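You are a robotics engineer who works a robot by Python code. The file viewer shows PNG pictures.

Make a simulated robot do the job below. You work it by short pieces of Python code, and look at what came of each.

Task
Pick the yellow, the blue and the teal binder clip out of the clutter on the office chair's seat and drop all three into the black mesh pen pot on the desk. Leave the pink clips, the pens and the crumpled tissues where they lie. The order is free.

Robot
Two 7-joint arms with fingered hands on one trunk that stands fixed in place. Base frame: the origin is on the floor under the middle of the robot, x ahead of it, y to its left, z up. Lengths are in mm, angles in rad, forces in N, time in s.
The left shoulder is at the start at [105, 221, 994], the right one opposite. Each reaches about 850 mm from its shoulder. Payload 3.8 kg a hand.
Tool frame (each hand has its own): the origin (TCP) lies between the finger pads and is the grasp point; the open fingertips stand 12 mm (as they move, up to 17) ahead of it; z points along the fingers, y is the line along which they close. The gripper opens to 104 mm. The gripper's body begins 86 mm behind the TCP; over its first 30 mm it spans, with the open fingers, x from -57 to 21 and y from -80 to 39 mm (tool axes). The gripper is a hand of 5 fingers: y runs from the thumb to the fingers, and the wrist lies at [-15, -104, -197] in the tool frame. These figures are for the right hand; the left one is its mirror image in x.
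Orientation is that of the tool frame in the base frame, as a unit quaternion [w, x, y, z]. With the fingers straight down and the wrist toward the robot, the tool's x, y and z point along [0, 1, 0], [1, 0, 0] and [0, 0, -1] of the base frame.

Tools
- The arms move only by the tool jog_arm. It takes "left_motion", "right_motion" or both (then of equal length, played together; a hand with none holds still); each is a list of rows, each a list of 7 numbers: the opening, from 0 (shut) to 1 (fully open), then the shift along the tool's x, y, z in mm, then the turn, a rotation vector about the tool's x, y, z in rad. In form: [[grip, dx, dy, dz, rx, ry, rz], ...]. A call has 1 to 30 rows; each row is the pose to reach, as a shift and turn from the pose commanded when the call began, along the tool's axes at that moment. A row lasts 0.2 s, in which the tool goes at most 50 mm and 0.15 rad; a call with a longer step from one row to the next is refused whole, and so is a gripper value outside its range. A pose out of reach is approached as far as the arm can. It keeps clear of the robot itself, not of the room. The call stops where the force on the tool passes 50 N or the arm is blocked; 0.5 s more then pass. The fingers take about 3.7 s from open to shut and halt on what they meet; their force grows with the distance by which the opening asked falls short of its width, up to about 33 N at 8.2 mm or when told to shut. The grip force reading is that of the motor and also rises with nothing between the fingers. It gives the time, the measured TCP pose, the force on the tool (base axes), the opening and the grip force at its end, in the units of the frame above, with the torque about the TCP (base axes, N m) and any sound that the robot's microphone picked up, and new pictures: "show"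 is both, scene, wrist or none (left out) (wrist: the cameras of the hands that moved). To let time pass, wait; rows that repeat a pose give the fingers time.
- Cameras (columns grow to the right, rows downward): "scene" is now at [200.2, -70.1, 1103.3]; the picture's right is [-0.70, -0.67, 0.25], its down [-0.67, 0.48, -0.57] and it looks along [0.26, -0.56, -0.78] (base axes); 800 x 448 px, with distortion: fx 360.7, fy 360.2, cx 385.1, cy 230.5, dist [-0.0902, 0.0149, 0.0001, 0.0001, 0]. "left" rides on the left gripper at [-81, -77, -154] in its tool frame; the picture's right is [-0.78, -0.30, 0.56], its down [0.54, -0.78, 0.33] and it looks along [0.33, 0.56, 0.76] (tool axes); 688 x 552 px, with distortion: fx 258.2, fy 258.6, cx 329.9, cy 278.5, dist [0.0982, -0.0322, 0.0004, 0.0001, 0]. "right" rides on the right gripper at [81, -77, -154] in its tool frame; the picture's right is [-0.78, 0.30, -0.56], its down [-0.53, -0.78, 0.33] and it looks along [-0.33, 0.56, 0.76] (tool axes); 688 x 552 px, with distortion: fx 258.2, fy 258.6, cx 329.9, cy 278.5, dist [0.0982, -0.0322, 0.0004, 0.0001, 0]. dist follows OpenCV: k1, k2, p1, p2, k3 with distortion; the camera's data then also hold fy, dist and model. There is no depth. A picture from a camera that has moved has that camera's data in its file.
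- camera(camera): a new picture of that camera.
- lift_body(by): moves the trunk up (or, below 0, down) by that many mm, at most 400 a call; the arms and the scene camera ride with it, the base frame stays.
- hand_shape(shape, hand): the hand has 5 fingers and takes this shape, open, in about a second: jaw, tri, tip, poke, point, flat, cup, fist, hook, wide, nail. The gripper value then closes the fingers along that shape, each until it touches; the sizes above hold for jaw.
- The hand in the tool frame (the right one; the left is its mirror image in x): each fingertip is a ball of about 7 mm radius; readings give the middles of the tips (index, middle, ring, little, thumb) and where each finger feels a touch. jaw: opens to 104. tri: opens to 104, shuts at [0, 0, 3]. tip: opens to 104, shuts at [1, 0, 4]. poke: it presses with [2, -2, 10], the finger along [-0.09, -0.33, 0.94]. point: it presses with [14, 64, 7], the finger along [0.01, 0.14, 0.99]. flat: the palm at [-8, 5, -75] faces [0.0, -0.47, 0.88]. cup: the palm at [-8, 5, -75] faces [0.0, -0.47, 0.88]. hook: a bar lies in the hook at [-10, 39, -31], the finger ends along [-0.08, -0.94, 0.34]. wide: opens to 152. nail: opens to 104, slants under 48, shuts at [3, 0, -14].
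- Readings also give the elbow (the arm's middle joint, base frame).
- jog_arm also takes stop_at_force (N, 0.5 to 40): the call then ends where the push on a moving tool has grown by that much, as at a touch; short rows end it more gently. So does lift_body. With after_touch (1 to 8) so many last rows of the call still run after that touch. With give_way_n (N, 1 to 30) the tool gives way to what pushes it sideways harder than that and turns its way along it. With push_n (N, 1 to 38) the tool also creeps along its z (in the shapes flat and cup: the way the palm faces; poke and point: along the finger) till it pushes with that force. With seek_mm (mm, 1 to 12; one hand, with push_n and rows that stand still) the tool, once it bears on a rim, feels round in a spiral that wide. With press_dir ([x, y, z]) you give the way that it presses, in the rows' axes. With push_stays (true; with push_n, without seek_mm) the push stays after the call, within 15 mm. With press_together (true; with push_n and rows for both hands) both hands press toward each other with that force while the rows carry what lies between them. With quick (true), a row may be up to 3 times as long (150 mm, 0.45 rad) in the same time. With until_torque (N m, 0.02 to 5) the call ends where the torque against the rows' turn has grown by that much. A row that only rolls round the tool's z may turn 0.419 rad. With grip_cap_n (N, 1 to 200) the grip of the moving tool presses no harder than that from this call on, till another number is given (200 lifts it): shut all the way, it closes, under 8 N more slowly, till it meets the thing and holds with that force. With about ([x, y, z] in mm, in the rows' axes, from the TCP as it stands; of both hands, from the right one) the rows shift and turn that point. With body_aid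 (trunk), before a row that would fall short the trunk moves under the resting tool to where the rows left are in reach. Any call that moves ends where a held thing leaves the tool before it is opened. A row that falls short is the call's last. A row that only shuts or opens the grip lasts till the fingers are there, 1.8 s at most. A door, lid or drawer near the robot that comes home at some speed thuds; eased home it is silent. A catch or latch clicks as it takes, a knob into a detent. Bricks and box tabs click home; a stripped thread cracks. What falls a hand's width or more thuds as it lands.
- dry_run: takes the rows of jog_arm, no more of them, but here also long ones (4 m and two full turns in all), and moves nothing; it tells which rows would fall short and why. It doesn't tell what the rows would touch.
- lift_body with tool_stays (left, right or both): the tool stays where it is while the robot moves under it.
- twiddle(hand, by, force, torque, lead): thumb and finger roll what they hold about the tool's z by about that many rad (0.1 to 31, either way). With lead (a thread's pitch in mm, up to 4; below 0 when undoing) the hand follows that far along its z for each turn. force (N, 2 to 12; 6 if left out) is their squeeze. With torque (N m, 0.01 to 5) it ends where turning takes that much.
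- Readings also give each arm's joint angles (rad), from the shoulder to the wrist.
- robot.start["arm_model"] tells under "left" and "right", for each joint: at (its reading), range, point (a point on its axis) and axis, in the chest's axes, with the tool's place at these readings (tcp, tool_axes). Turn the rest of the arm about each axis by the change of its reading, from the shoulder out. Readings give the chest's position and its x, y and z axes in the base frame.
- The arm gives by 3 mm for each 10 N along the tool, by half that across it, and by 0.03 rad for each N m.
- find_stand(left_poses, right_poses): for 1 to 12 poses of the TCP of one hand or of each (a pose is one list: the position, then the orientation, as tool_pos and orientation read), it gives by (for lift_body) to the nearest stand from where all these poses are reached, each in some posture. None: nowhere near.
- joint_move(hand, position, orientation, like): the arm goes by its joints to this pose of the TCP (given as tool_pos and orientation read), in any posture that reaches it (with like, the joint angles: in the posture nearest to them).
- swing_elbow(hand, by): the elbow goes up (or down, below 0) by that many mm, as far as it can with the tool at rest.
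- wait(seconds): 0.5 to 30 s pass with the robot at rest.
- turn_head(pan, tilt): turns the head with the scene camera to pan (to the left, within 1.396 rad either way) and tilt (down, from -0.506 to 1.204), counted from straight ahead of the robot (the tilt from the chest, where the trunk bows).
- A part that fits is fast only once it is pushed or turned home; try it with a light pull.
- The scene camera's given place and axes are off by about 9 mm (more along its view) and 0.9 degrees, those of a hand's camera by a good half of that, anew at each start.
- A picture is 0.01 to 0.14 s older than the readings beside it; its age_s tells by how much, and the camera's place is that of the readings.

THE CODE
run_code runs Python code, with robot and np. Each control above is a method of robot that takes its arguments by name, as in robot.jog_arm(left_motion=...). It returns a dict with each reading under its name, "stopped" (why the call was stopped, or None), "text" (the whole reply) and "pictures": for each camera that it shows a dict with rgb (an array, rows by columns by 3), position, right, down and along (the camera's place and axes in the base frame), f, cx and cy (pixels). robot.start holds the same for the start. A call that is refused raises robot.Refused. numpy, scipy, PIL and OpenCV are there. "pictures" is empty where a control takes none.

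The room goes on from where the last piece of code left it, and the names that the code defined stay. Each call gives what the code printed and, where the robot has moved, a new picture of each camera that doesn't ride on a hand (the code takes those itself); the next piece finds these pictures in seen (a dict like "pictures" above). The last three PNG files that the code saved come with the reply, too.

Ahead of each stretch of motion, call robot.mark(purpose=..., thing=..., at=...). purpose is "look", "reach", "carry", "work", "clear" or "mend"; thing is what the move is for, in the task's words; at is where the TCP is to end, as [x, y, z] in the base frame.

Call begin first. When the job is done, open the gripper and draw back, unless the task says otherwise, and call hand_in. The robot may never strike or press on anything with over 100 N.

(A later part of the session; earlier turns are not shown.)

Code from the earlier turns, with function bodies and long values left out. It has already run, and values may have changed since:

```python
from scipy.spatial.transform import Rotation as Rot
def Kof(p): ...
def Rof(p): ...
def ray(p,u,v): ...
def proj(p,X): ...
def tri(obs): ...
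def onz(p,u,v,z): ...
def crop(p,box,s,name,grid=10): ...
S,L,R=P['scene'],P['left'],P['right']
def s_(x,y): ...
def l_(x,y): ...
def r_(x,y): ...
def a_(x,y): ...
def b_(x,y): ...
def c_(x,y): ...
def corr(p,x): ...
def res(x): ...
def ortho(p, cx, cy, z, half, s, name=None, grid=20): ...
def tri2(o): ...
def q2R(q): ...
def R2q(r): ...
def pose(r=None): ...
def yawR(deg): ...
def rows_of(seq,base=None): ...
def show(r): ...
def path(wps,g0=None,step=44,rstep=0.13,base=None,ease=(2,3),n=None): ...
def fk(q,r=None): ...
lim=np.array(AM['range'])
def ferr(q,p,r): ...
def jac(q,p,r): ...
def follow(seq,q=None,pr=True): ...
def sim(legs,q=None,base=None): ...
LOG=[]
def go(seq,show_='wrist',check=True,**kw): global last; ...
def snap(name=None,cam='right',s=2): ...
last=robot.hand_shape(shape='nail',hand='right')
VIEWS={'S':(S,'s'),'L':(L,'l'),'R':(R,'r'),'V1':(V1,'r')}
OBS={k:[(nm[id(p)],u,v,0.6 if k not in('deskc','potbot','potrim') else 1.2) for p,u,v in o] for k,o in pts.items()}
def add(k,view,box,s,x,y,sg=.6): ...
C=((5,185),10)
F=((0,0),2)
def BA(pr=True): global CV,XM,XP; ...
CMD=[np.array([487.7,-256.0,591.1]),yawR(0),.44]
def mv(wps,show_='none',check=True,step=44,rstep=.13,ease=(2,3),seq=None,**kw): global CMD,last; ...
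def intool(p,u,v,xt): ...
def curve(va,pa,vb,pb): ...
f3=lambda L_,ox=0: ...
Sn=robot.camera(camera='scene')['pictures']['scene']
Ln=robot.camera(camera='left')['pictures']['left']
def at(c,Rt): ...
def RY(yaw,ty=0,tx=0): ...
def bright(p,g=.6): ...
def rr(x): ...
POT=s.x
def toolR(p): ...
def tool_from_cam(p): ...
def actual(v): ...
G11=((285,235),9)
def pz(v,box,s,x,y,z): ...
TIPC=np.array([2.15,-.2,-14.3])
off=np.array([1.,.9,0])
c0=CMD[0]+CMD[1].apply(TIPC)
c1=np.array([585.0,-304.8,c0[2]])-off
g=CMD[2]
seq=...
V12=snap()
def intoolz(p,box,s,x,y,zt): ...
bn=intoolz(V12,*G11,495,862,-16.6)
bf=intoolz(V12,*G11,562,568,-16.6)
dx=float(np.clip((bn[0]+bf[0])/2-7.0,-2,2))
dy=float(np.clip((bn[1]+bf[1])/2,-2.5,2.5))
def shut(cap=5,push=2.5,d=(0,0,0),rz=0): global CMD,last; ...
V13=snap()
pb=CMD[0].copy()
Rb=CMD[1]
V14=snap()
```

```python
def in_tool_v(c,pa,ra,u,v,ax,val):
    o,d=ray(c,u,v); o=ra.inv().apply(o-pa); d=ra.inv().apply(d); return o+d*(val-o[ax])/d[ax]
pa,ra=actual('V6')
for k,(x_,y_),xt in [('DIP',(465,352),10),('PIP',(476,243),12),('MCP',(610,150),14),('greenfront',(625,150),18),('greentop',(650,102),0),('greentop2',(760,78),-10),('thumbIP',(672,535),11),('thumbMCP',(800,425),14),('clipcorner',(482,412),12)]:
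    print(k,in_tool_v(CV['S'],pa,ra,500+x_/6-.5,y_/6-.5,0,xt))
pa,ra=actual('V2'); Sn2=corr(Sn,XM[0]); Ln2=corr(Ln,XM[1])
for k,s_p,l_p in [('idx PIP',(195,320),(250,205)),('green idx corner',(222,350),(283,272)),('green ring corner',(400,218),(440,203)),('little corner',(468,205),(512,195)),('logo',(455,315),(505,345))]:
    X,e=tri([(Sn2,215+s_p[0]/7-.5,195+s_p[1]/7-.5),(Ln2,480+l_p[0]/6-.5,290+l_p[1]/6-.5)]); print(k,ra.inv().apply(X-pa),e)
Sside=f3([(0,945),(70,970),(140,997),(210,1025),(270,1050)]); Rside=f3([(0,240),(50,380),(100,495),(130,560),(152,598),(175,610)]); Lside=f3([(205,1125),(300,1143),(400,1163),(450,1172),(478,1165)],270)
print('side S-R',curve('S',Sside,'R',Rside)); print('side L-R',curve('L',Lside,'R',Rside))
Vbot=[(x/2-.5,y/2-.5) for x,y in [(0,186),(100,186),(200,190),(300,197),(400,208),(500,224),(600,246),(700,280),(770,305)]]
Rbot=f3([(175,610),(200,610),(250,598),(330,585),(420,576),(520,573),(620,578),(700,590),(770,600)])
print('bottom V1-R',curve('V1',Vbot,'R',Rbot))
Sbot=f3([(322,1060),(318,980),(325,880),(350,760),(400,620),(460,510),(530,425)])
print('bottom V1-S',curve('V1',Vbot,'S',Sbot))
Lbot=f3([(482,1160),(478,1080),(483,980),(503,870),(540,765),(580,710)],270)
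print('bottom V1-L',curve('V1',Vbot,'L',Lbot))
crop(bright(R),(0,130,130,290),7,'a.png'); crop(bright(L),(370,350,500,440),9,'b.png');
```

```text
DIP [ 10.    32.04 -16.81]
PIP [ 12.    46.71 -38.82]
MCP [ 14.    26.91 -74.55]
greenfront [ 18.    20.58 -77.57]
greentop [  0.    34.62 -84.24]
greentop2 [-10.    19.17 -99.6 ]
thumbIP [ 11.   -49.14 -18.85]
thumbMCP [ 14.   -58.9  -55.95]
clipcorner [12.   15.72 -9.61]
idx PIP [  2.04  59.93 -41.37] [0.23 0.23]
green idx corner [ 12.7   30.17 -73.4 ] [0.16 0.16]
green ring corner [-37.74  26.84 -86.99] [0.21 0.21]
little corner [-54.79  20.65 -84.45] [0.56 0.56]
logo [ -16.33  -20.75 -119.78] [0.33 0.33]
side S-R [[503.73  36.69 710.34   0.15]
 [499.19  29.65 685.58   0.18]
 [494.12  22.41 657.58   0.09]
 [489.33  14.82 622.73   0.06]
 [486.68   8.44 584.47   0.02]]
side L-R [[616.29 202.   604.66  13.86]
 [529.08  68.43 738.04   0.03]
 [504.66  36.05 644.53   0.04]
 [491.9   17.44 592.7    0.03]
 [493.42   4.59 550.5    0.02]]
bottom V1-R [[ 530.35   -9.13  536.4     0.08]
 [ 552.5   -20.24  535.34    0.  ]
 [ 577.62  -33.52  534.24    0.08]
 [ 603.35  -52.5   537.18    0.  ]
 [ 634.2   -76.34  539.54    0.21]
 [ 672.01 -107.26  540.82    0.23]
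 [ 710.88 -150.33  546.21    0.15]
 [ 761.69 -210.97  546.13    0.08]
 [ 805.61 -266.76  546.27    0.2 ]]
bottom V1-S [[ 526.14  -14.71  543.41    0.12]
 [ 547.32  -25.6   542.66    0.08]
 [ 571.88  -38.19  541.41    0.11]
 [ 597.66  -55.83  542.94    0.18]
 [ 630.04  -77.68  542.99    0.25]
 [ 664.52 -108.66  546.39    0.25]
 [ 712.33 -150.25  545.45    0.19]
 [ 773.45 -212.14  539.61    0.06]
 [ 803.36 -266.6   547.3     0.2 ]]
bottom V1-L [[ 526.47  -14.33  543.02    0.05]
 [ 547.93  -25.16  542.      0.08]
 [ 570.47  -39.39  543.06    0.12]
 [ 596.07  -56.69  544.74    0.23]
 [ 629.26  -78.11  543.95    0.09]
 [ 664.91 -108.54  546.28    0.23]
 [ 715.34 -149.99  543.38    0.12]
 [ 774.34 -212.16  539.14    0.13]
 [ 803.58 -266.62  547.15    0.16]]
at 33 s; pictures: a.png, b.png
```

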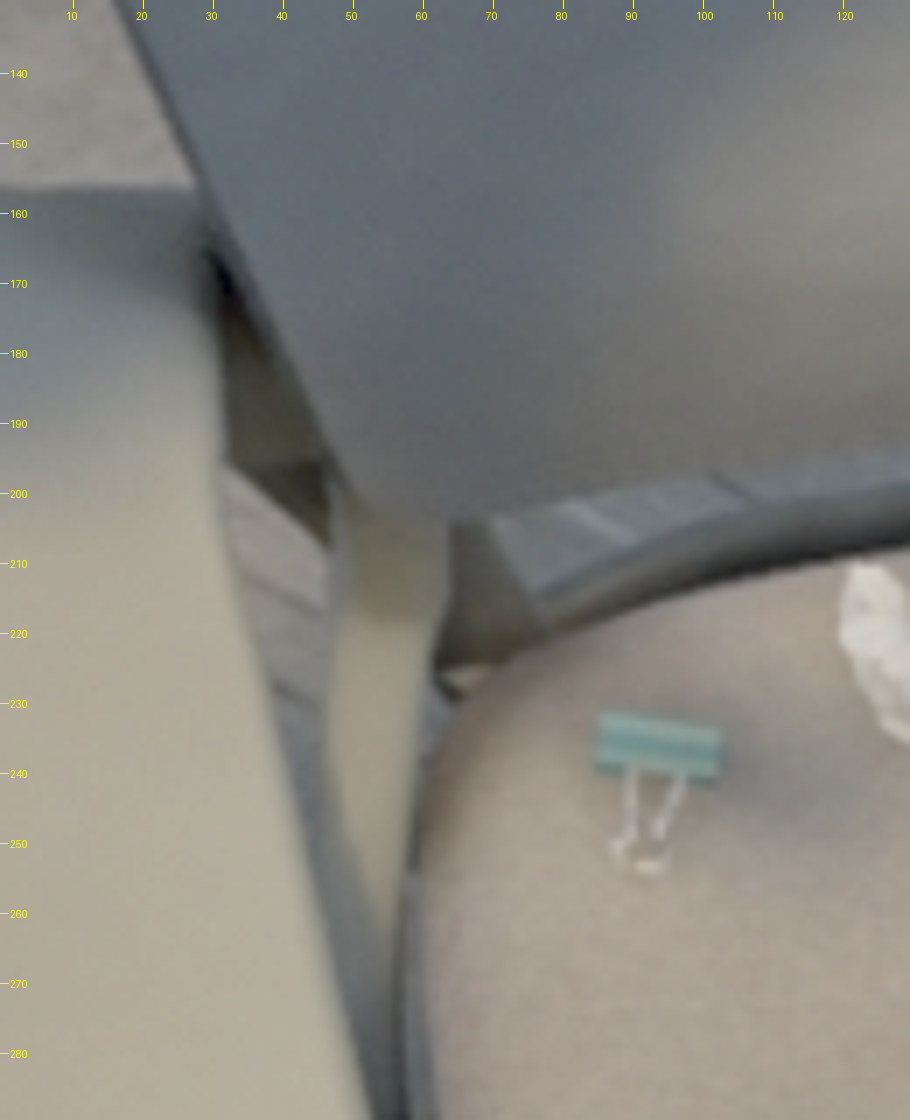

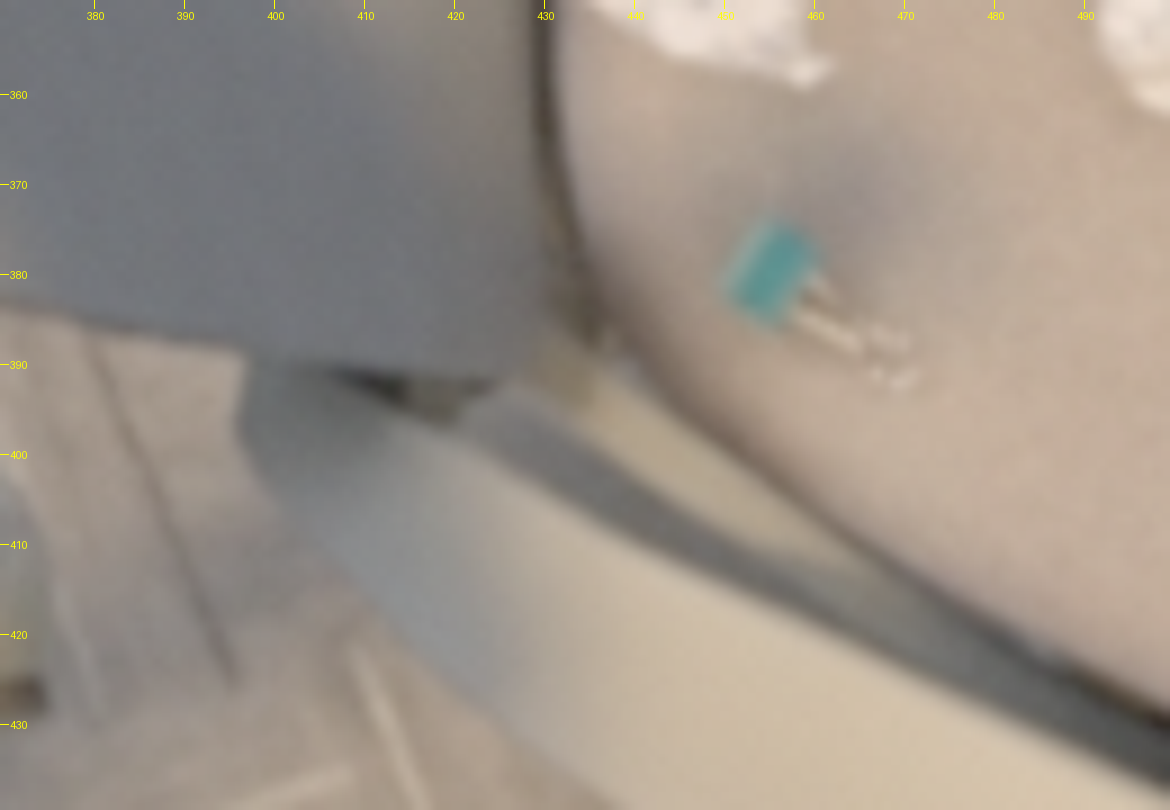

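```python
Rfr=[(x/7-.5,130+y/7-.5) for x,y in [(450,530),(445,600),(430,690),(410,850),(400,1000)]]
Lfr=[(370+x/9-.5,350+y/9-.5) for x,y in [(545,320),(560,335),(590,370),(640,420),(760,500),(880,570)]]
fr=curve('R',Rfr,'L',Lfr); print(fr)
def poly(ps,n=12):
    ps=np.array(ps,float); t=np.linspace(0,len(ps)-1,n*(len(ps)-1)+1); return np.stack([np.interp(t,np.arange(len(ps)),ps[:,i]) for i in range(3)],1)
edge=poly([(487,8,545),(526,-14,541),(548,-25,541),(571,-39,541),(597,-56,541),(630,-78,542),(665,-108,544),(713,-150,544),(804,-267,546)])
nb=np.array([.55,.83,0])
OB={'back':np.vstack([edge+nb*np.interp(h,[0,25,60,110,170,450],[0,-6,-6,5,25,90])+[0,0,h] for h in range(0,460,6)]),
'arm':np.vstack([poly([(507,44,630),(466,8,630),(430,-25,632),(364,-92,632),(305,-157,624),(285,-179,620),(268,-193,603)],20)+np.array([-.7,.7,0])*w+[0,0,h] for w in (0,15,30,45,60) for h in (-15,0,6)]),
'armsup':poly([(268,-193,603),(285,-175,570),(375,-75,430)],30),
'frame':poly(fr[:,:3]),
'tissue':np.array([[x_,y_,492] for x_ in range(470,540,8) for y_ in range(-240,-160,8)]+[[x_,y_,492] for x_ in range(565,640,8) for y_ in range(-150,-50,8)]+[list(XP['tis2'])]),
'pot':np.array([[POT[0]+47*np.cos(a),POT[1]+47*np.sin(a),836] for a in np.linspace(0,6.28,60)]),
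'desk':poly([(632,-672,740),(-200,-672,740)],150)}
HM=np.array([(2,40,-19,9),(3,56,-40,10),(4,41,-58,10),(5,26,-76,13),(-10,32,-35,10),(-12,26,-78,12),(-27,27,-40,10),(-30,20,-82,12),(-42,20,-48,9),(-45,17,-66,9),(-47,13,-85,12),(-46,-10,-102,13),(-44,-35,-120,14),(2,-50,-23,12),(2,-57,-56,14),(-15,-55,-135,40),(-15,-104,-197,52),(85,-83,-163,26)],float)
def clear(seq,qs=None):
    out={}
    for i,(p,r,g) in enumerate(seq):
        X=np.array(p)+r.apply(HM[:,:3]); rad=HM[:,3]
        if qs is not None:
            o=fk(qs[i])[2]; X=np.vstack([X,[o[3]+(o[5]-o[3])*f for f in (0,.25,.5,.75)]]); rad=np.append(rad,[70,35,30,30])
        for k,O in OB.items():
            d=np.linalg.norm(X[:,None]-O[None],axis=2).min(1)-rad
            if k not in out or d.min()<out[k][0]: out[k]=(round(float(d.min())),i,int(d.argmin()))
    return out
def sim2(legs,q=None,b=None):
    q=np.array(last['right_joint angles']) if q is None else q; b=b or (CMD[0],CMD[1])
    for nm_,w in legs:
        sq=path(w,base=b); qs=[];es=[]
        for s in sq:
            q=follow([s],q,pr=False); qs.append(q); es.append(np.linalg.norm(ferr(q,s[0],s[1]))*1000)
        qs=np.array(qs); b=(sq[-1][0],sq[-1][1])
        print(nm_,len(sq),'q',q,'elbow',np.round(fk(q)[2][3]),'err',round(max(es),1),'margin',np.minimum(qs-lim[:,0],lim[:,1]-qs).min(0),'maxdq',np.abs(np.diff(qs,axis=0)).max().round(2)); print('   ',clear(sq,qs))
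    return q,b
TC=np.array([498.4,-49.4,473.2])
for th in (0,20,25,30): print(th,clear([(at(TC,RY(120,-th)),RY(120,-th),0)]))
Rt=RY(120,-28)
carry=[((440,-480,700),yawR(-22),0),((325,-630,858),yawR(-14),0),((287,-703,856),yawR(-10),0),((284.5,-709,833),yawR(-10),0)]
toT=[((292,-688,858),yawR(-8),.4),((340,-560,785),yawR(10),.4),((420,-380,660),RY(55,-5),.4),((462,-190,570),RY(100,-20),.4),(at(TC+[-16,-24,40],Rt),Rt,.38)]
sim2([('carry',carry),('toT',toT),('T',[(at(TC,Rt),Rt,.38)]),('back',[(at(TC+[-16,-24,40],Rt),Rt,.38),((462,-190,580),RY(100,-20),.4),((425,-400,710),RY(55,-5),.4),((322,-630,858),yawR(5),0),((287,-703,856),yawR(-10),0),((284.5,-709,833),yawR(-10),0)])]);
```

```text
[[500.39   1.17 535.35   1.16]
 [508.18  18.91 463.13   0.19]
 [504.57  32.24 390.27   0.01]
 [499.36  63.58 219.89   0.03]
 [469.05  62.23 114.54   0.  ]]
0 {'back': (-8, 0, 11), 'arm': (76, 0, 3), 'armsup': (120, 0, 0), 'frame': (9, 0, 5), 'tissue': (9, 0, 13), 'pot': (551, 0, 17), 'desk': (496, 0, 16)}
20 {'back': (3, 0, 10), 'arm': (69, 0, 10), 'armsup': (109, 0, 17), 'frame': (14, 0, 6), 'tissue': (10, 0, 13), 'pot': (529, 0, 16), 'desk': (465, 0, 16)}
25 {'back': (9, 0, 9), 'arm': (67, 0, 10), 'armsup': (100, 0, 17), 'frame': (15, 0, 6), 'tissue': (10, 0, 13), 'pot': (519, 0, 16), 'desk': (459, 0, 16)}
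30 {'back': (13, 0, 9), 'arm': (65, 0, 10), 'armsup': (91, 0, 17), 'frame': (16, 0, 8), 'tissue': (11, 0, 13), 'pot': (511, 0, 16), 'desk': (452, 0, 16)}
carry 18 q [-0.46  0.93  1.49  1.51  1.41 -1.53 -0.56] elbow [  -3. -472.  887.] err 0.1 margin [0.66 1.04 1.03 0.35 1.45 0.44 1.97] maxdq 0.27
    {'back': (144, 0, 17), 'arm': (165, 0, 20), 'armsup': (171, 0, 20), 'frame': (237, 0, 17), 'tissue': (68, 0, 13), 'pot': (8, 17, 0), 'desk': (107, 17, 13)}
toT 23 q [ 0.57  0.51 -0.62  1.56  1.29 -1.1  -1.96] elbow [ 186. -348.  744.] err 0.2 margin [0.69 0.91 1.04 0.46 1.34 0.42 1.05] maxdq 0.15
    {'back': (28, 22, 8), 'arm': (46, 21, 5), 'armsup': (101, 20, 17), 'frame': (40, 22, 6), 'tissue': (38, 20, 13), 'pot': (19, 0, 0), 'desk': (108, 3, 13)}
T 4 q [ 0.63  0.39 -0.67  1.34  1.27 -1.05 -2.06] elbow [ 205. -314.  736.] err 0.2 margin [1.73 0.79 1.9  1.   1.58 0.91 0.95] maxdq 0.08
    {'back': (12, 3, 9), 'arm': (49, 0, 7), 'armsup': (94, 3, 17), 'frame': (16, 3, 8), 'tissue': (11, 3, 13), 'pot': (281, 0, 18), 'desk': (260, 0, 18)}
back 23 q [-0.39  0.92  1.48  1.51  1.37 -1.56 -0.57] elbow [   3. -471.  880.] err 0.2 margin [0.75 0.83 1.05 0.46 1.25 0.36 0.98] maxdq 0.2
    {'back': (14, 0, 8), 'arm': (42, 2, 3), 'armsup': (96, 0, 17), 'frame': (19, 0, 8), 'tissue': (21, 0, 13), 'pot': (8, 22, 0), 'desk': (107, 22, 13)}
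at 33 s; pictures: none, as the robot has not moved
```

```python
robot.mark(purpose='carry',thing='blue binder clip',at=[285,-706,833])
mv([((440,-480,700),yawR(-22),0),((325,-625,860),yawR(-14),0),((288,-699,858),yawR(-10),0),((284.7,-706.5,833),yawR(-10),0)],step=42,ease=(2,4))
V15=snap(); crop(bright(V15),(220,210,440,430),5,'a.png');
```

```text
19 rows; stopped: None
time_s: 36.9
right_tool_pos: [285.8, -706.3, 832.2]
right_orientation: [-0.003, 0.765, 0.644, -0.001]
right_force: [0.7, -0.8, -0.5]
right_torque: [-0.01, -0.01, 0.01]
right_finger_gap: 19.3
right_finger_force: 5.3
right_shape: nail
right_fingertips: [[2.9, 16.7, -12.7], [-9.0, -2.8, -56.7], [-25.6, -5.2, -64.2], [-37.6, -6.0, -68.6], [1.2, -18.5, -14.6]]
right_touch: [[1.4, 12.3, -10.6], -, -, -, [2.5, -12.9, -14.4]]
right_joint angles: [-0.443, 0.925, 1.496, 1.52, 1.4, -1.548, -0.557]
right_elbow: [-0.6, -470.8, 885.7]
right joints allow a turn about the tool's z of: [2.094, -1.222]
at 37 s; pictures: scene, a.png
```

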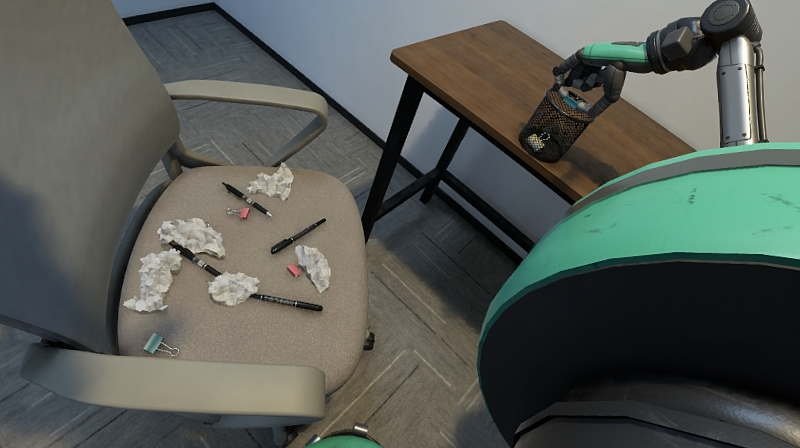

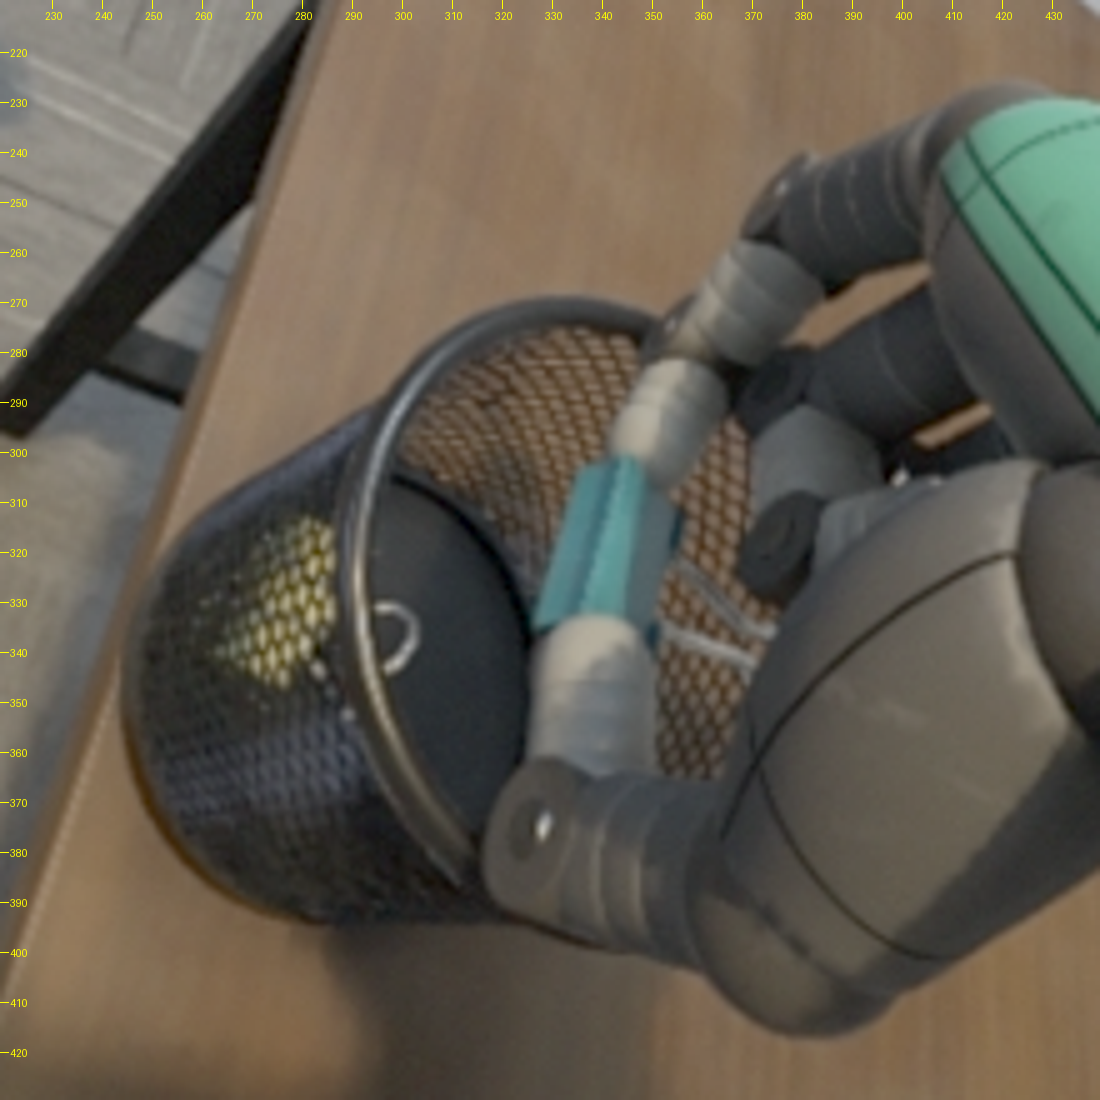

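```python
robot.mark(purpose='clear',thing='blue binder clip',at=[285,-706,833])
mv(None,seq=[(CMD[0],CMD[1],.39)],check=False)
V16=snap(); crop(bright(V16),(220,210,440,430),5,'a.png');
```

```text
1 rows; stopped: None
time_s: 38.6
right_tool_pos: [285.9, -706.3, 832.5]
right_orientation: [-0.002, 0.765, 0.644, -0.002]
right_force: [-0.4, 1.0, -0.5]
right_mean force: [-0.03, -0.07, 0.16]
right_torque: [0.03, 0.02, -0.01]
right_finger_gap: 41.0
right_finger_force: 0.0
right_shape: nail
right_fingertips: [[1.9, 27.0, -14.1], [-9.1, -3.1, -47.6], [-24.8, -6.2, -56.1], [-36.0, -8.8, -63.1], [1.0, -28.3, -14.8]]
right_joint angles: [-0.443, 0.925, 1.496, 1.522, 1.398, -1.546, -0.557]
right_elbow: [-0.6, -470.8, 885.7]
right joints allow a turn about the tool's z of: [2.094, -1.222]
at 39 s; pictures: scene, a.png
```

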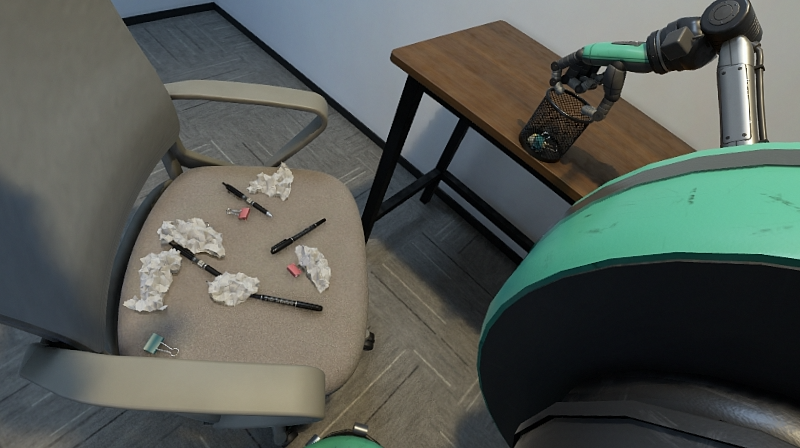

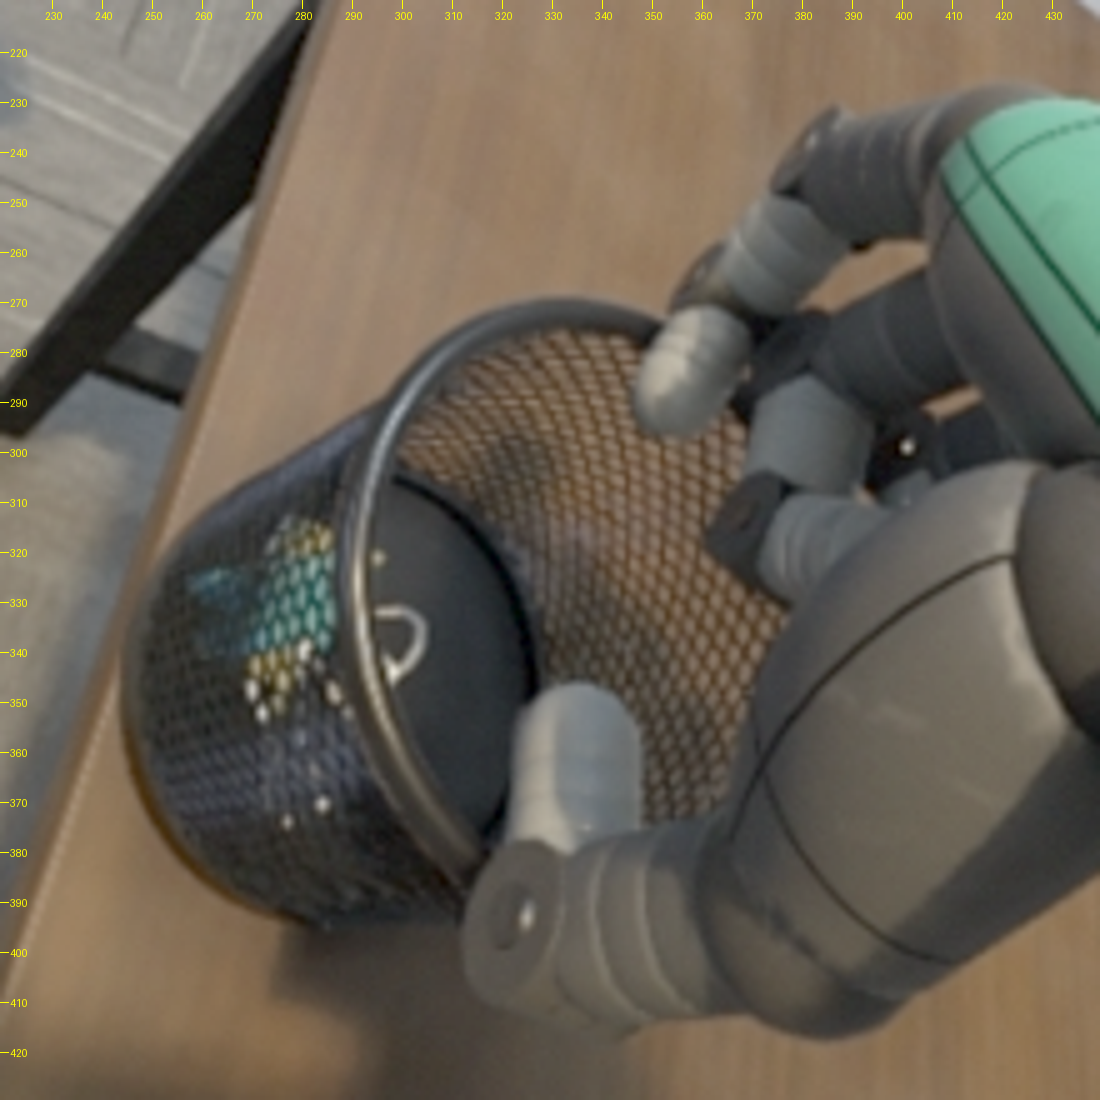

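```python
TIPC=np.array([1.6,-.6,-14.5]); Rt=RY(120,-28)
toT=[((292,-686,858),yawR(-8),.39),((340,-560,785),yawR(10),.39),((422,-380,665),RY(55,-5),.39),((466,-190,575),RY(100,-20),.39),(at(TC+[-14,-22,38],Rt),Rt,.39)]
sim2([('toT',toT),('T',[(at(TC,Rt),Rt,.39)])])
robot.mark(purpose='reach',thing='teal binder clip',at=[float(v) for v in at(TC,Rt).round()])
mv(toT,ease=(2,4))
V17=snap('a.png'); print(tool_from_cam(V17),CMD[0]); crop(bright(V17),(265,215,415,365),7,'b.png');
```

```text
toT 23 q [ 0.57  0.5  -0.62  1.55  1.28 -1.1  -1.96] elbow [ 188. -347.  741.] err 0.2 margin [0.71 0.91 1.04 0.45 1.35 0.4  1.05] maxdq 0.15
    {'back': (26, 22, 8), 'arm': (47, 22, 7), 'armsup': (101, 22, 17), 'frame': (37, 22, 6), 'tissue': (38, 20, 13), 'pot': (19, 0, 0), 'desk': (108, 3, 13)}
T 3 q [ 0.62  0.39 -0.66  1.35  1.27 -1.05 -2.05] elbow [ 205. -315.  734.] err 0.0 margin [1.74 0.79 1.9  1.02 1.59 0.92 0.95] maxdq 0.09
    {'back': (12, 2, 9), 'arm': (52, 0, 7), 'armsup': (94, 2, 17), 'frame': (16, 2, 8), 'tissue': (11, 2, 13), 'pot': (285, 0, 18), 'desk': (264, 0, 18)}
24 rows; stopped: None
time_s: 43.9
right_tool_pos: [492.4, -67.8, 498.5]
right_orientation: [0.234, -0.252, 0.937, 0.06]
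right_force: [-0.8, 0.8, 0.3]
right_torque: [-0.04, -0.01, -0.02]
right_finger_gap: 41.0
right_finger_force: 0.1
right_shape: nail
right_fingertips: [[1.9, 27.0, -14.1], [-9.1, -3.1, -47.6], [-25.1, -6.6, -55.9], [-35.7, -7.6, -61.8], [1.0, -28.3, -14.8]]
right_joint angles: [0.576, 0.506, -0.635, 1.546, 1.281, -1.096, -1.953]
right_elbow: [185.8, -349.7, 742.4]
right joints allow a turn about the tool's z of: [1.571, -3.316]
[491.39 -66.26 500.19] [491.22 -66.77 499.15]
at 44 s; pictures: scene, a.png, b.png
```

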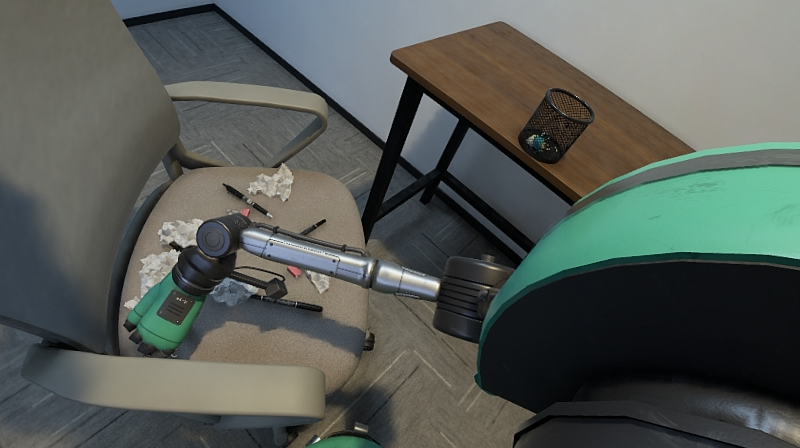

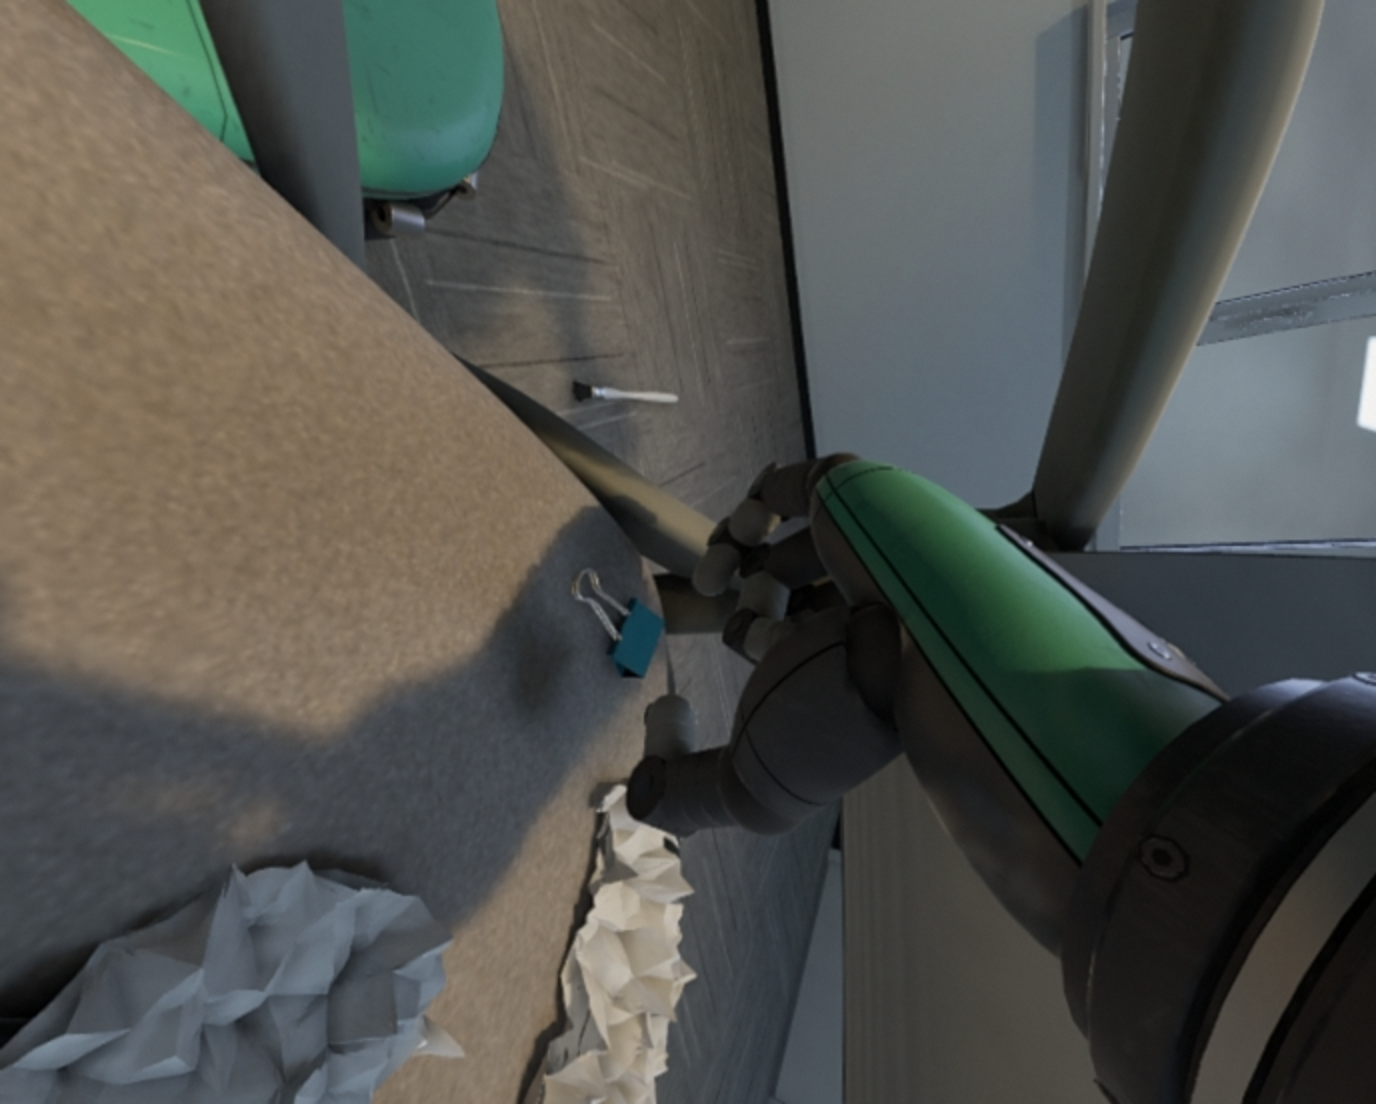

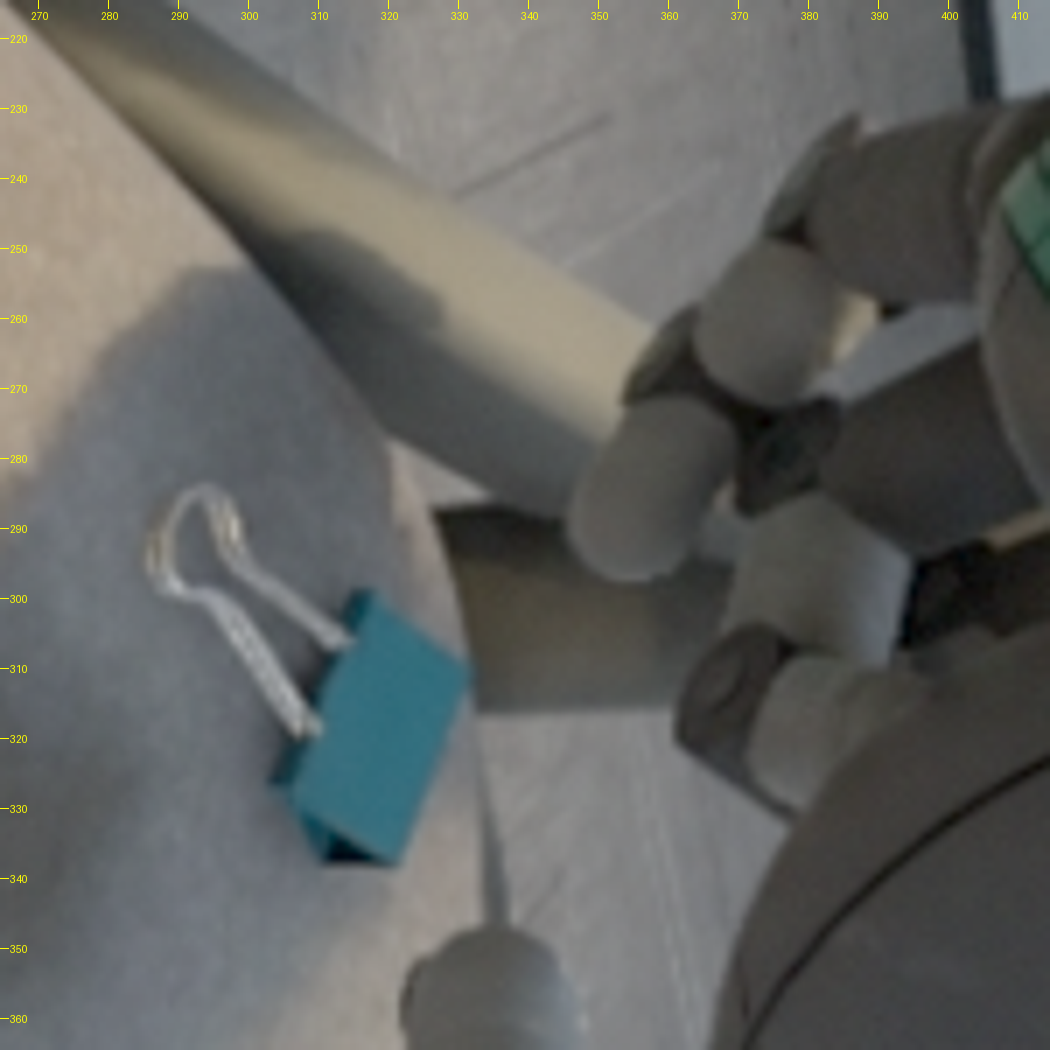

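```python
VIEWS['V17']=(V17,'r'); G17=((265,215),7)
add('t_bn','V17',*G17,473,675);add('t_bf','V17',*G17,397,865);add('t_ln','V17',*G17,362,590,1);add('t_lf','V17',*G17,275,782,1)
add('t_w1','V17',*G17,345,640);add('t_w2','V17',*G17,312,728);add('t_loop','V17',*G17,172,510,1)
add('t_bbf','V17',*G17,325,865);add('t_bbf','V2',*F,117,213,1);add('t_bbf','V1',*C,735,362,1)
add('tis3','V17',*F,467,1058,2)
BA(False); pa,ra=actual('V17'); off=pa-CMD[0]; print(pa,off,np.degrees((ra*CMD[1].inv()).as_rotvec()))
for k in ['t_bn','t_bf','t_ln','t_lf','t_bbf','t_loop','tis2']: print(k,XP[k],[round(float(np.linalg.norm(proj(CV[v],XP[k])[0]-[u,w])),1) for v,u,w,sg in OBS[k]])
Vfr=[(265+x/7-.5,215+y/7-.5) for x,y in [(100,70),(300,230),(450,340),(600,430),(700,470)]]
print(curve('V17',Vfr,'R',Rfr+[(55,290)]))
Sn=robot.camera(camera='scene')['pictures']['scene']; Ln=robot.camera(camera='left')['pictures']['left']
for p,mi,box,s,n in [(Sn,0,(80,250,240,390),7,'a.png'),(Ln,1,(400,320,540,440),8,'b.png')]:
    from PIL import ImageDraw
    im=crop(bright(p),box,s,n); d=ImageDraw.Draw(im); c=corr(p,XM[mi]); X=pa+ra.apply(HM[:,:3])
    for (u,v),Xi,rr_ in zip(proj(c,X),X,HM[:,3]):
        rp=rr_*c['f']/((Xi-c['position'])@c['along'])*s; u=(u-box[0]+.5)*s; v=(v-box[1]+.5)*s; d.ellipse([u-rp,v-rp,u+rp,v+rp],outline='red')
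    im.save(n)
```

```text
cost 52.445828525714646 243
[[-2.33 -4.47 12.86]
 [-1.23  2.07 -1.17]
 [-4.92  1.55 -0.89]] [[ 0.03  0.27 -0.65]
 [ 0.18  0.12 -0.16]
 [ 0.05 -0.12  0.36]]
[491.16 -66.37 499.31] [-0.06  0.4   0.16] [-0.29  0.02  0.16]
t_bn [497.   -34.09 477.26] [0.4, 0.3, 0.5, 0.7]
t_bf [510.28 -58.53 477.02] [0.3, 0.3, 0.4, 0.4, 0.6, 0.6]
t_ln [482.21 -41.64 469.29] [0.1, 0.1, 0.4]
t_lf [495.48 -66.64 469.27] [0.3, 0.4, 0.3, 0.1, 0.8]
t_bbf [510.26 -59.01 467.22] [0.2, 0.7, 0.9]
t_loop [460.87 -69.9  468.08] [0.5, 0.3, 0.2, 0.7]
tis2 [540.11 -97.84 472.95] [0.3, 0.1, 0.9, 0.7]
[[416.6  -36.69 446.19   0.08]
 [441.66 -21.57 458.28   0.15]
 [460.13 -12.28 470.86   0.03]
 [475.9   -5.42 486.35   0.01]
 [482.57  -4.03 498.85   0.04]]
at 44 s; pictures: a.png, b.png
```

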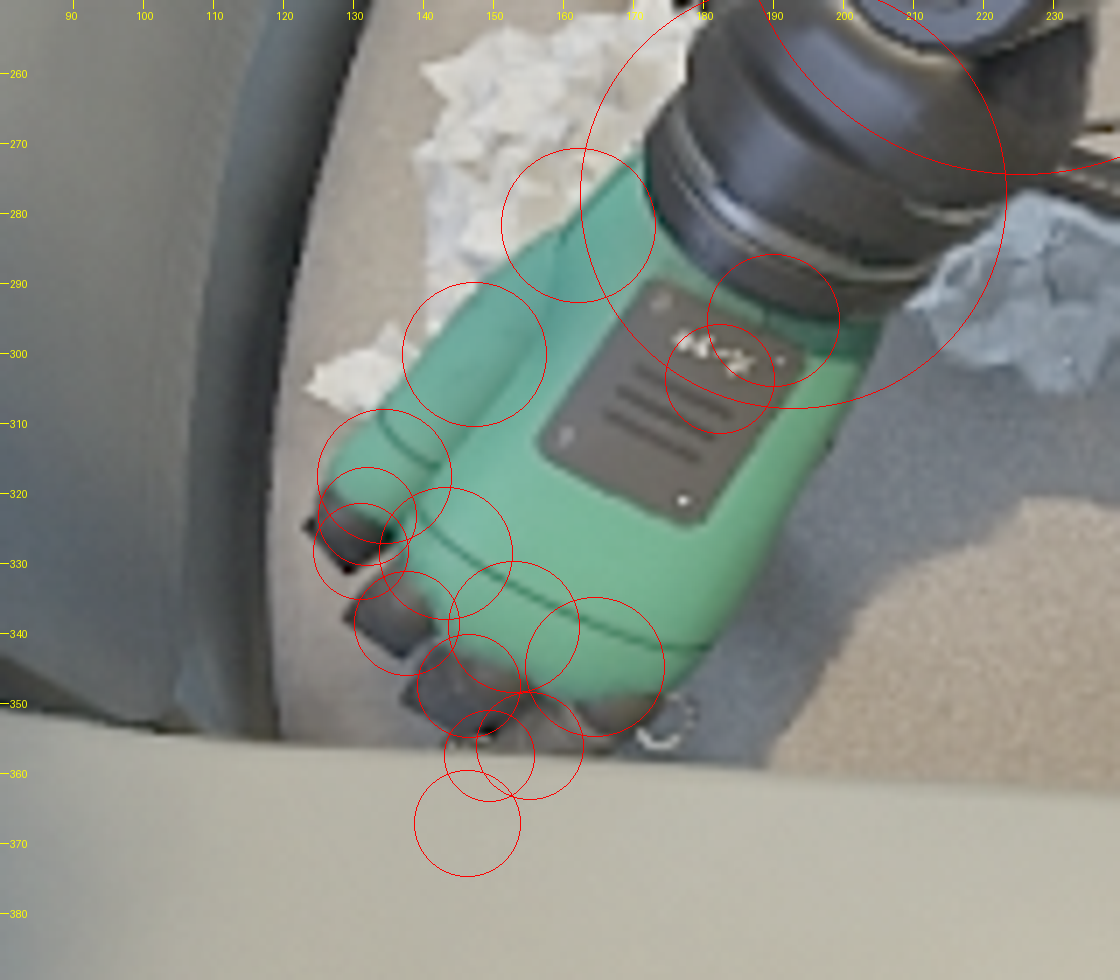

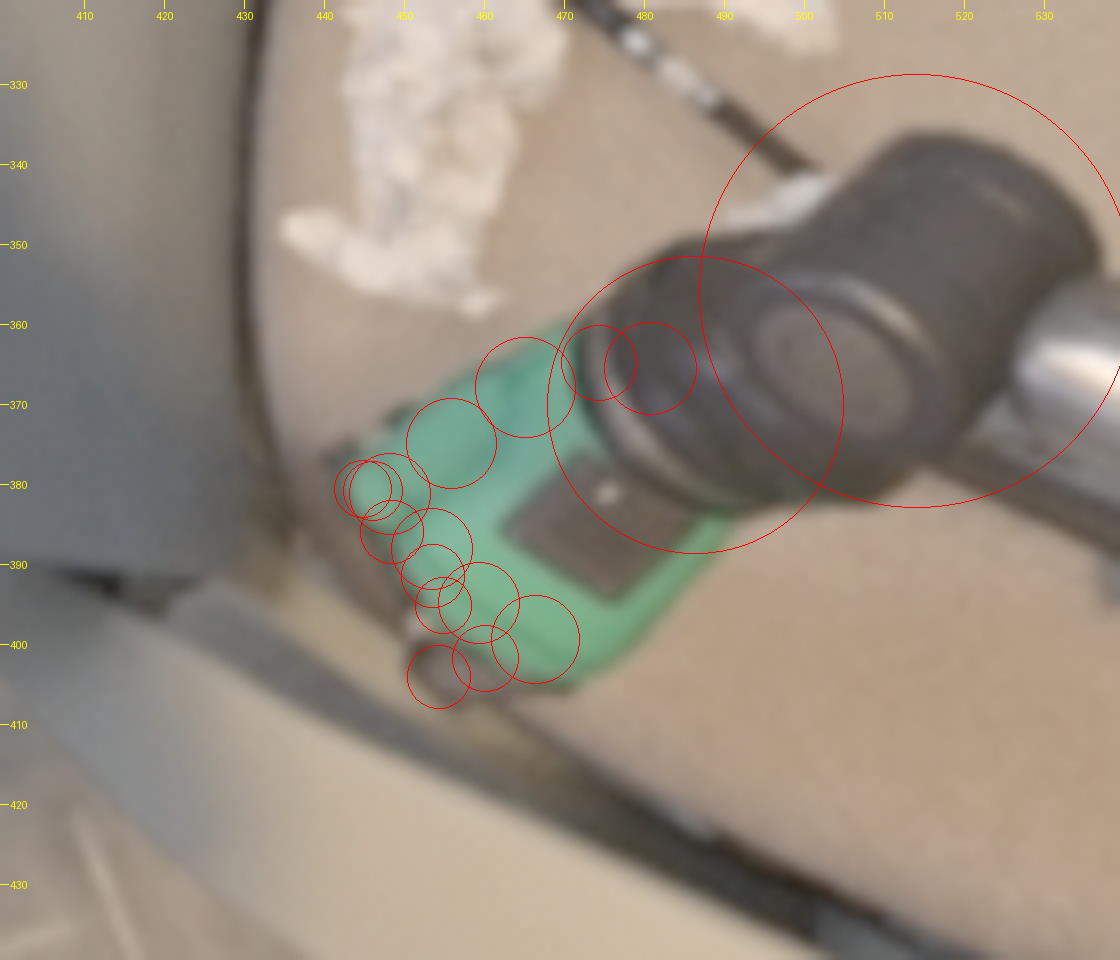

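```python
Rtop=[(x/7-.5,130+y/7-.5) for x,y in [(440,530),(437,600),(420,690),(398,850),(383,1000),(372,1110)]]
Vbt=[(265+x/7-.5,215+y/7-.5) for x,y in [(390,435),(450,472),(510,500),(565,520)]]
Rout=[(x/7-.5,130+y/7-.5) for x,y in [(345,500),(340,600),(328,700),(325,850),(335,1000),(355,1110)]]
Vout=[(265+x/7-.5,215+y/7-.5) for x,y in [(300,105),(420,185),(540,258),(650,325)]]
f1=curve('V17',Vfr,'R',Rtop); f2=curve('V17',Vbt,'R',Rfr); f3_=curve('V17',Vout,'R',Rout); print(f1,f2,f3_,sep='\n')
top=poly(list(f1[:,:3])+[(495,3,540)],20); OB['frame']=np.vstack([top,top+[0,0,-10],top+[-3,6,2],top+[-6,12,2],poly(f2[:,:3]),poly(f3_[:,:3])])
TC=np.array([499.0,-48.8,474.5])
for gap,sh in [(41,0),(41,-4),(35,-1)]:
  for th in (24,28,32):
    H0=HM.copy(); HM[0,1]=gap/2+7+13; HM[1,1]=gap/2+34; Rt=RY(118.3,-th)
    c=clear([(at(TC+Rt.apply([0,sh,0]),Rt),Rt,0)]); print(gap,sh,th,c['back'],c['frame'],c['tissue']); HM[:]=H0
```

```text
[[416.99 -31.88 442.08   0.01]
 [442.41 -17.63 455.42   0.14]
 [460.99  -8.73 468.6    0.1 ]
 [477.25  -1.82 484.45   0.09]
 [483.6   -1.08 497.47   0.03]]
[[478.85   4.87 446.11   0.1 ]
 [486.02   7.89 453.05   0.05]
 [491.28   9.28 461.42   0.05]
 [494.95   9.8  469.61   0.04]]
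[[427.42  -9.51 454.33   0.  ]
 [441.2   -1.29 464.64   0.11]
 [454.87   6.79 476.03   0.07]
 [467.28  12.84 487.58   0.09]]
41 0 24 (7, 0, 10) (2, 0, 0) (12, 0, 13)
41 0 28 (10, 0, 9) (2, 0, 0) (12, 0, 13)
41 0 32 (14, 0, 8) (2, 0, 0) (12, 0, 13)
41 -4 24 (9, 0, 10) (6, 0, 0) (10, 0, 13)
41 -4 28 (12, 0, 9) (6, 0, 0) (10, 0, 13)
41 -4 32 (15, 0, 8) (6, 0, 0) (10, 0, 13)
35 -1 24 (7, 0, 10) (6, 0, 0) (11, 0, 13)
35 -1 28 (11, 0, 9) (6, 0, 0) (12, 0, 13)
35 -1 32 (14, 0, 8) (6, 0, 0) (12, 0, 13)
at 44 s; pictures: none, as the robot has not moved
```

```python
TIPC=np.array([2.0,-.4,-14.5]); Rt=RY(118.3,-30)
c1=TC+Rt.apply([0,-1,0])-np.array([0,.4,0]); c0=CMD[0]+CMD[1].apply(TIPC)
seq=[]
for f,z in [(.12,509),(.35,505),(.6,501),(.82,496),(.96,491),(1,486),(1,482),(1,479),(1,476.5),(1,474.5),(1,472.5),(1,470.5)]:
    c=c0+(c1-c0)*f; c[2]=z; Rr=RY(120-1.7*f,-28-2*f); seq.append((at(c,Rr),Rr,.34))
print(clear(seq[:10]))
mv(None,seq=seq,stop_at_force=3)
V18=snap(); crop(bright(V18),(280,235,410,375),8,'b.png'); print(tool_from_cam(V18)+toolR(V18).apply(TIPC))
```

```text
{'back': (7, 4, 8), 'arm': (47, 0, 7), 'armsup': (88, 9, 17), 'frame': (4, 7, 0), 'tissue': (11, 9, 13), 'pot': (481, 0, 16), 'desk': (430, 0, 16)}
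12 rows; stopped: stopped in row 12 (right hand): the force on the tool changed by as much as was asked; the commanded pose now lies on the row's line, as far along as the tool got
time_s: 47.3
right_tool_pos: [506.9, -45.7, 462.3]
right_orientation: [0.25, -0.238, 0.937, 0.063]
right_force: [0.5, -0.6, 2.4]
right_torque: [0.06, 0.01, 0.02]
right_finger_gap: 34.9
right_finger_force: 0.1
right_shape: nail
right_fingertips: [[2.4, 25.6, -13.8], [-9.0, -4.6, -47.3], [-25.8, -6.6, -54.7], [-37.3, -8.6, -62.2], [2.2, -26.8, -15.0]]
right_touch: [[5.3, 21.4, -6.1], -, -, -, [8.5, -21.0, -8.3]]
right_joint angles: [0.602, 0.398, -0.658, 1.363, 1.272, -1.005, -2.059]
right_elbow: [199.6, -317.7, 734.0]
right joints allow a turn about the tool's z of: [1.571, -3.491]
stopped in row 12 (right hand): the force on the tool changed by as much as was asked; the commanded pose now lies on the row's line, as far along as the tool got
[498.62 -48.95 474.38]
at 47 s; pictures: scene, b.png
```

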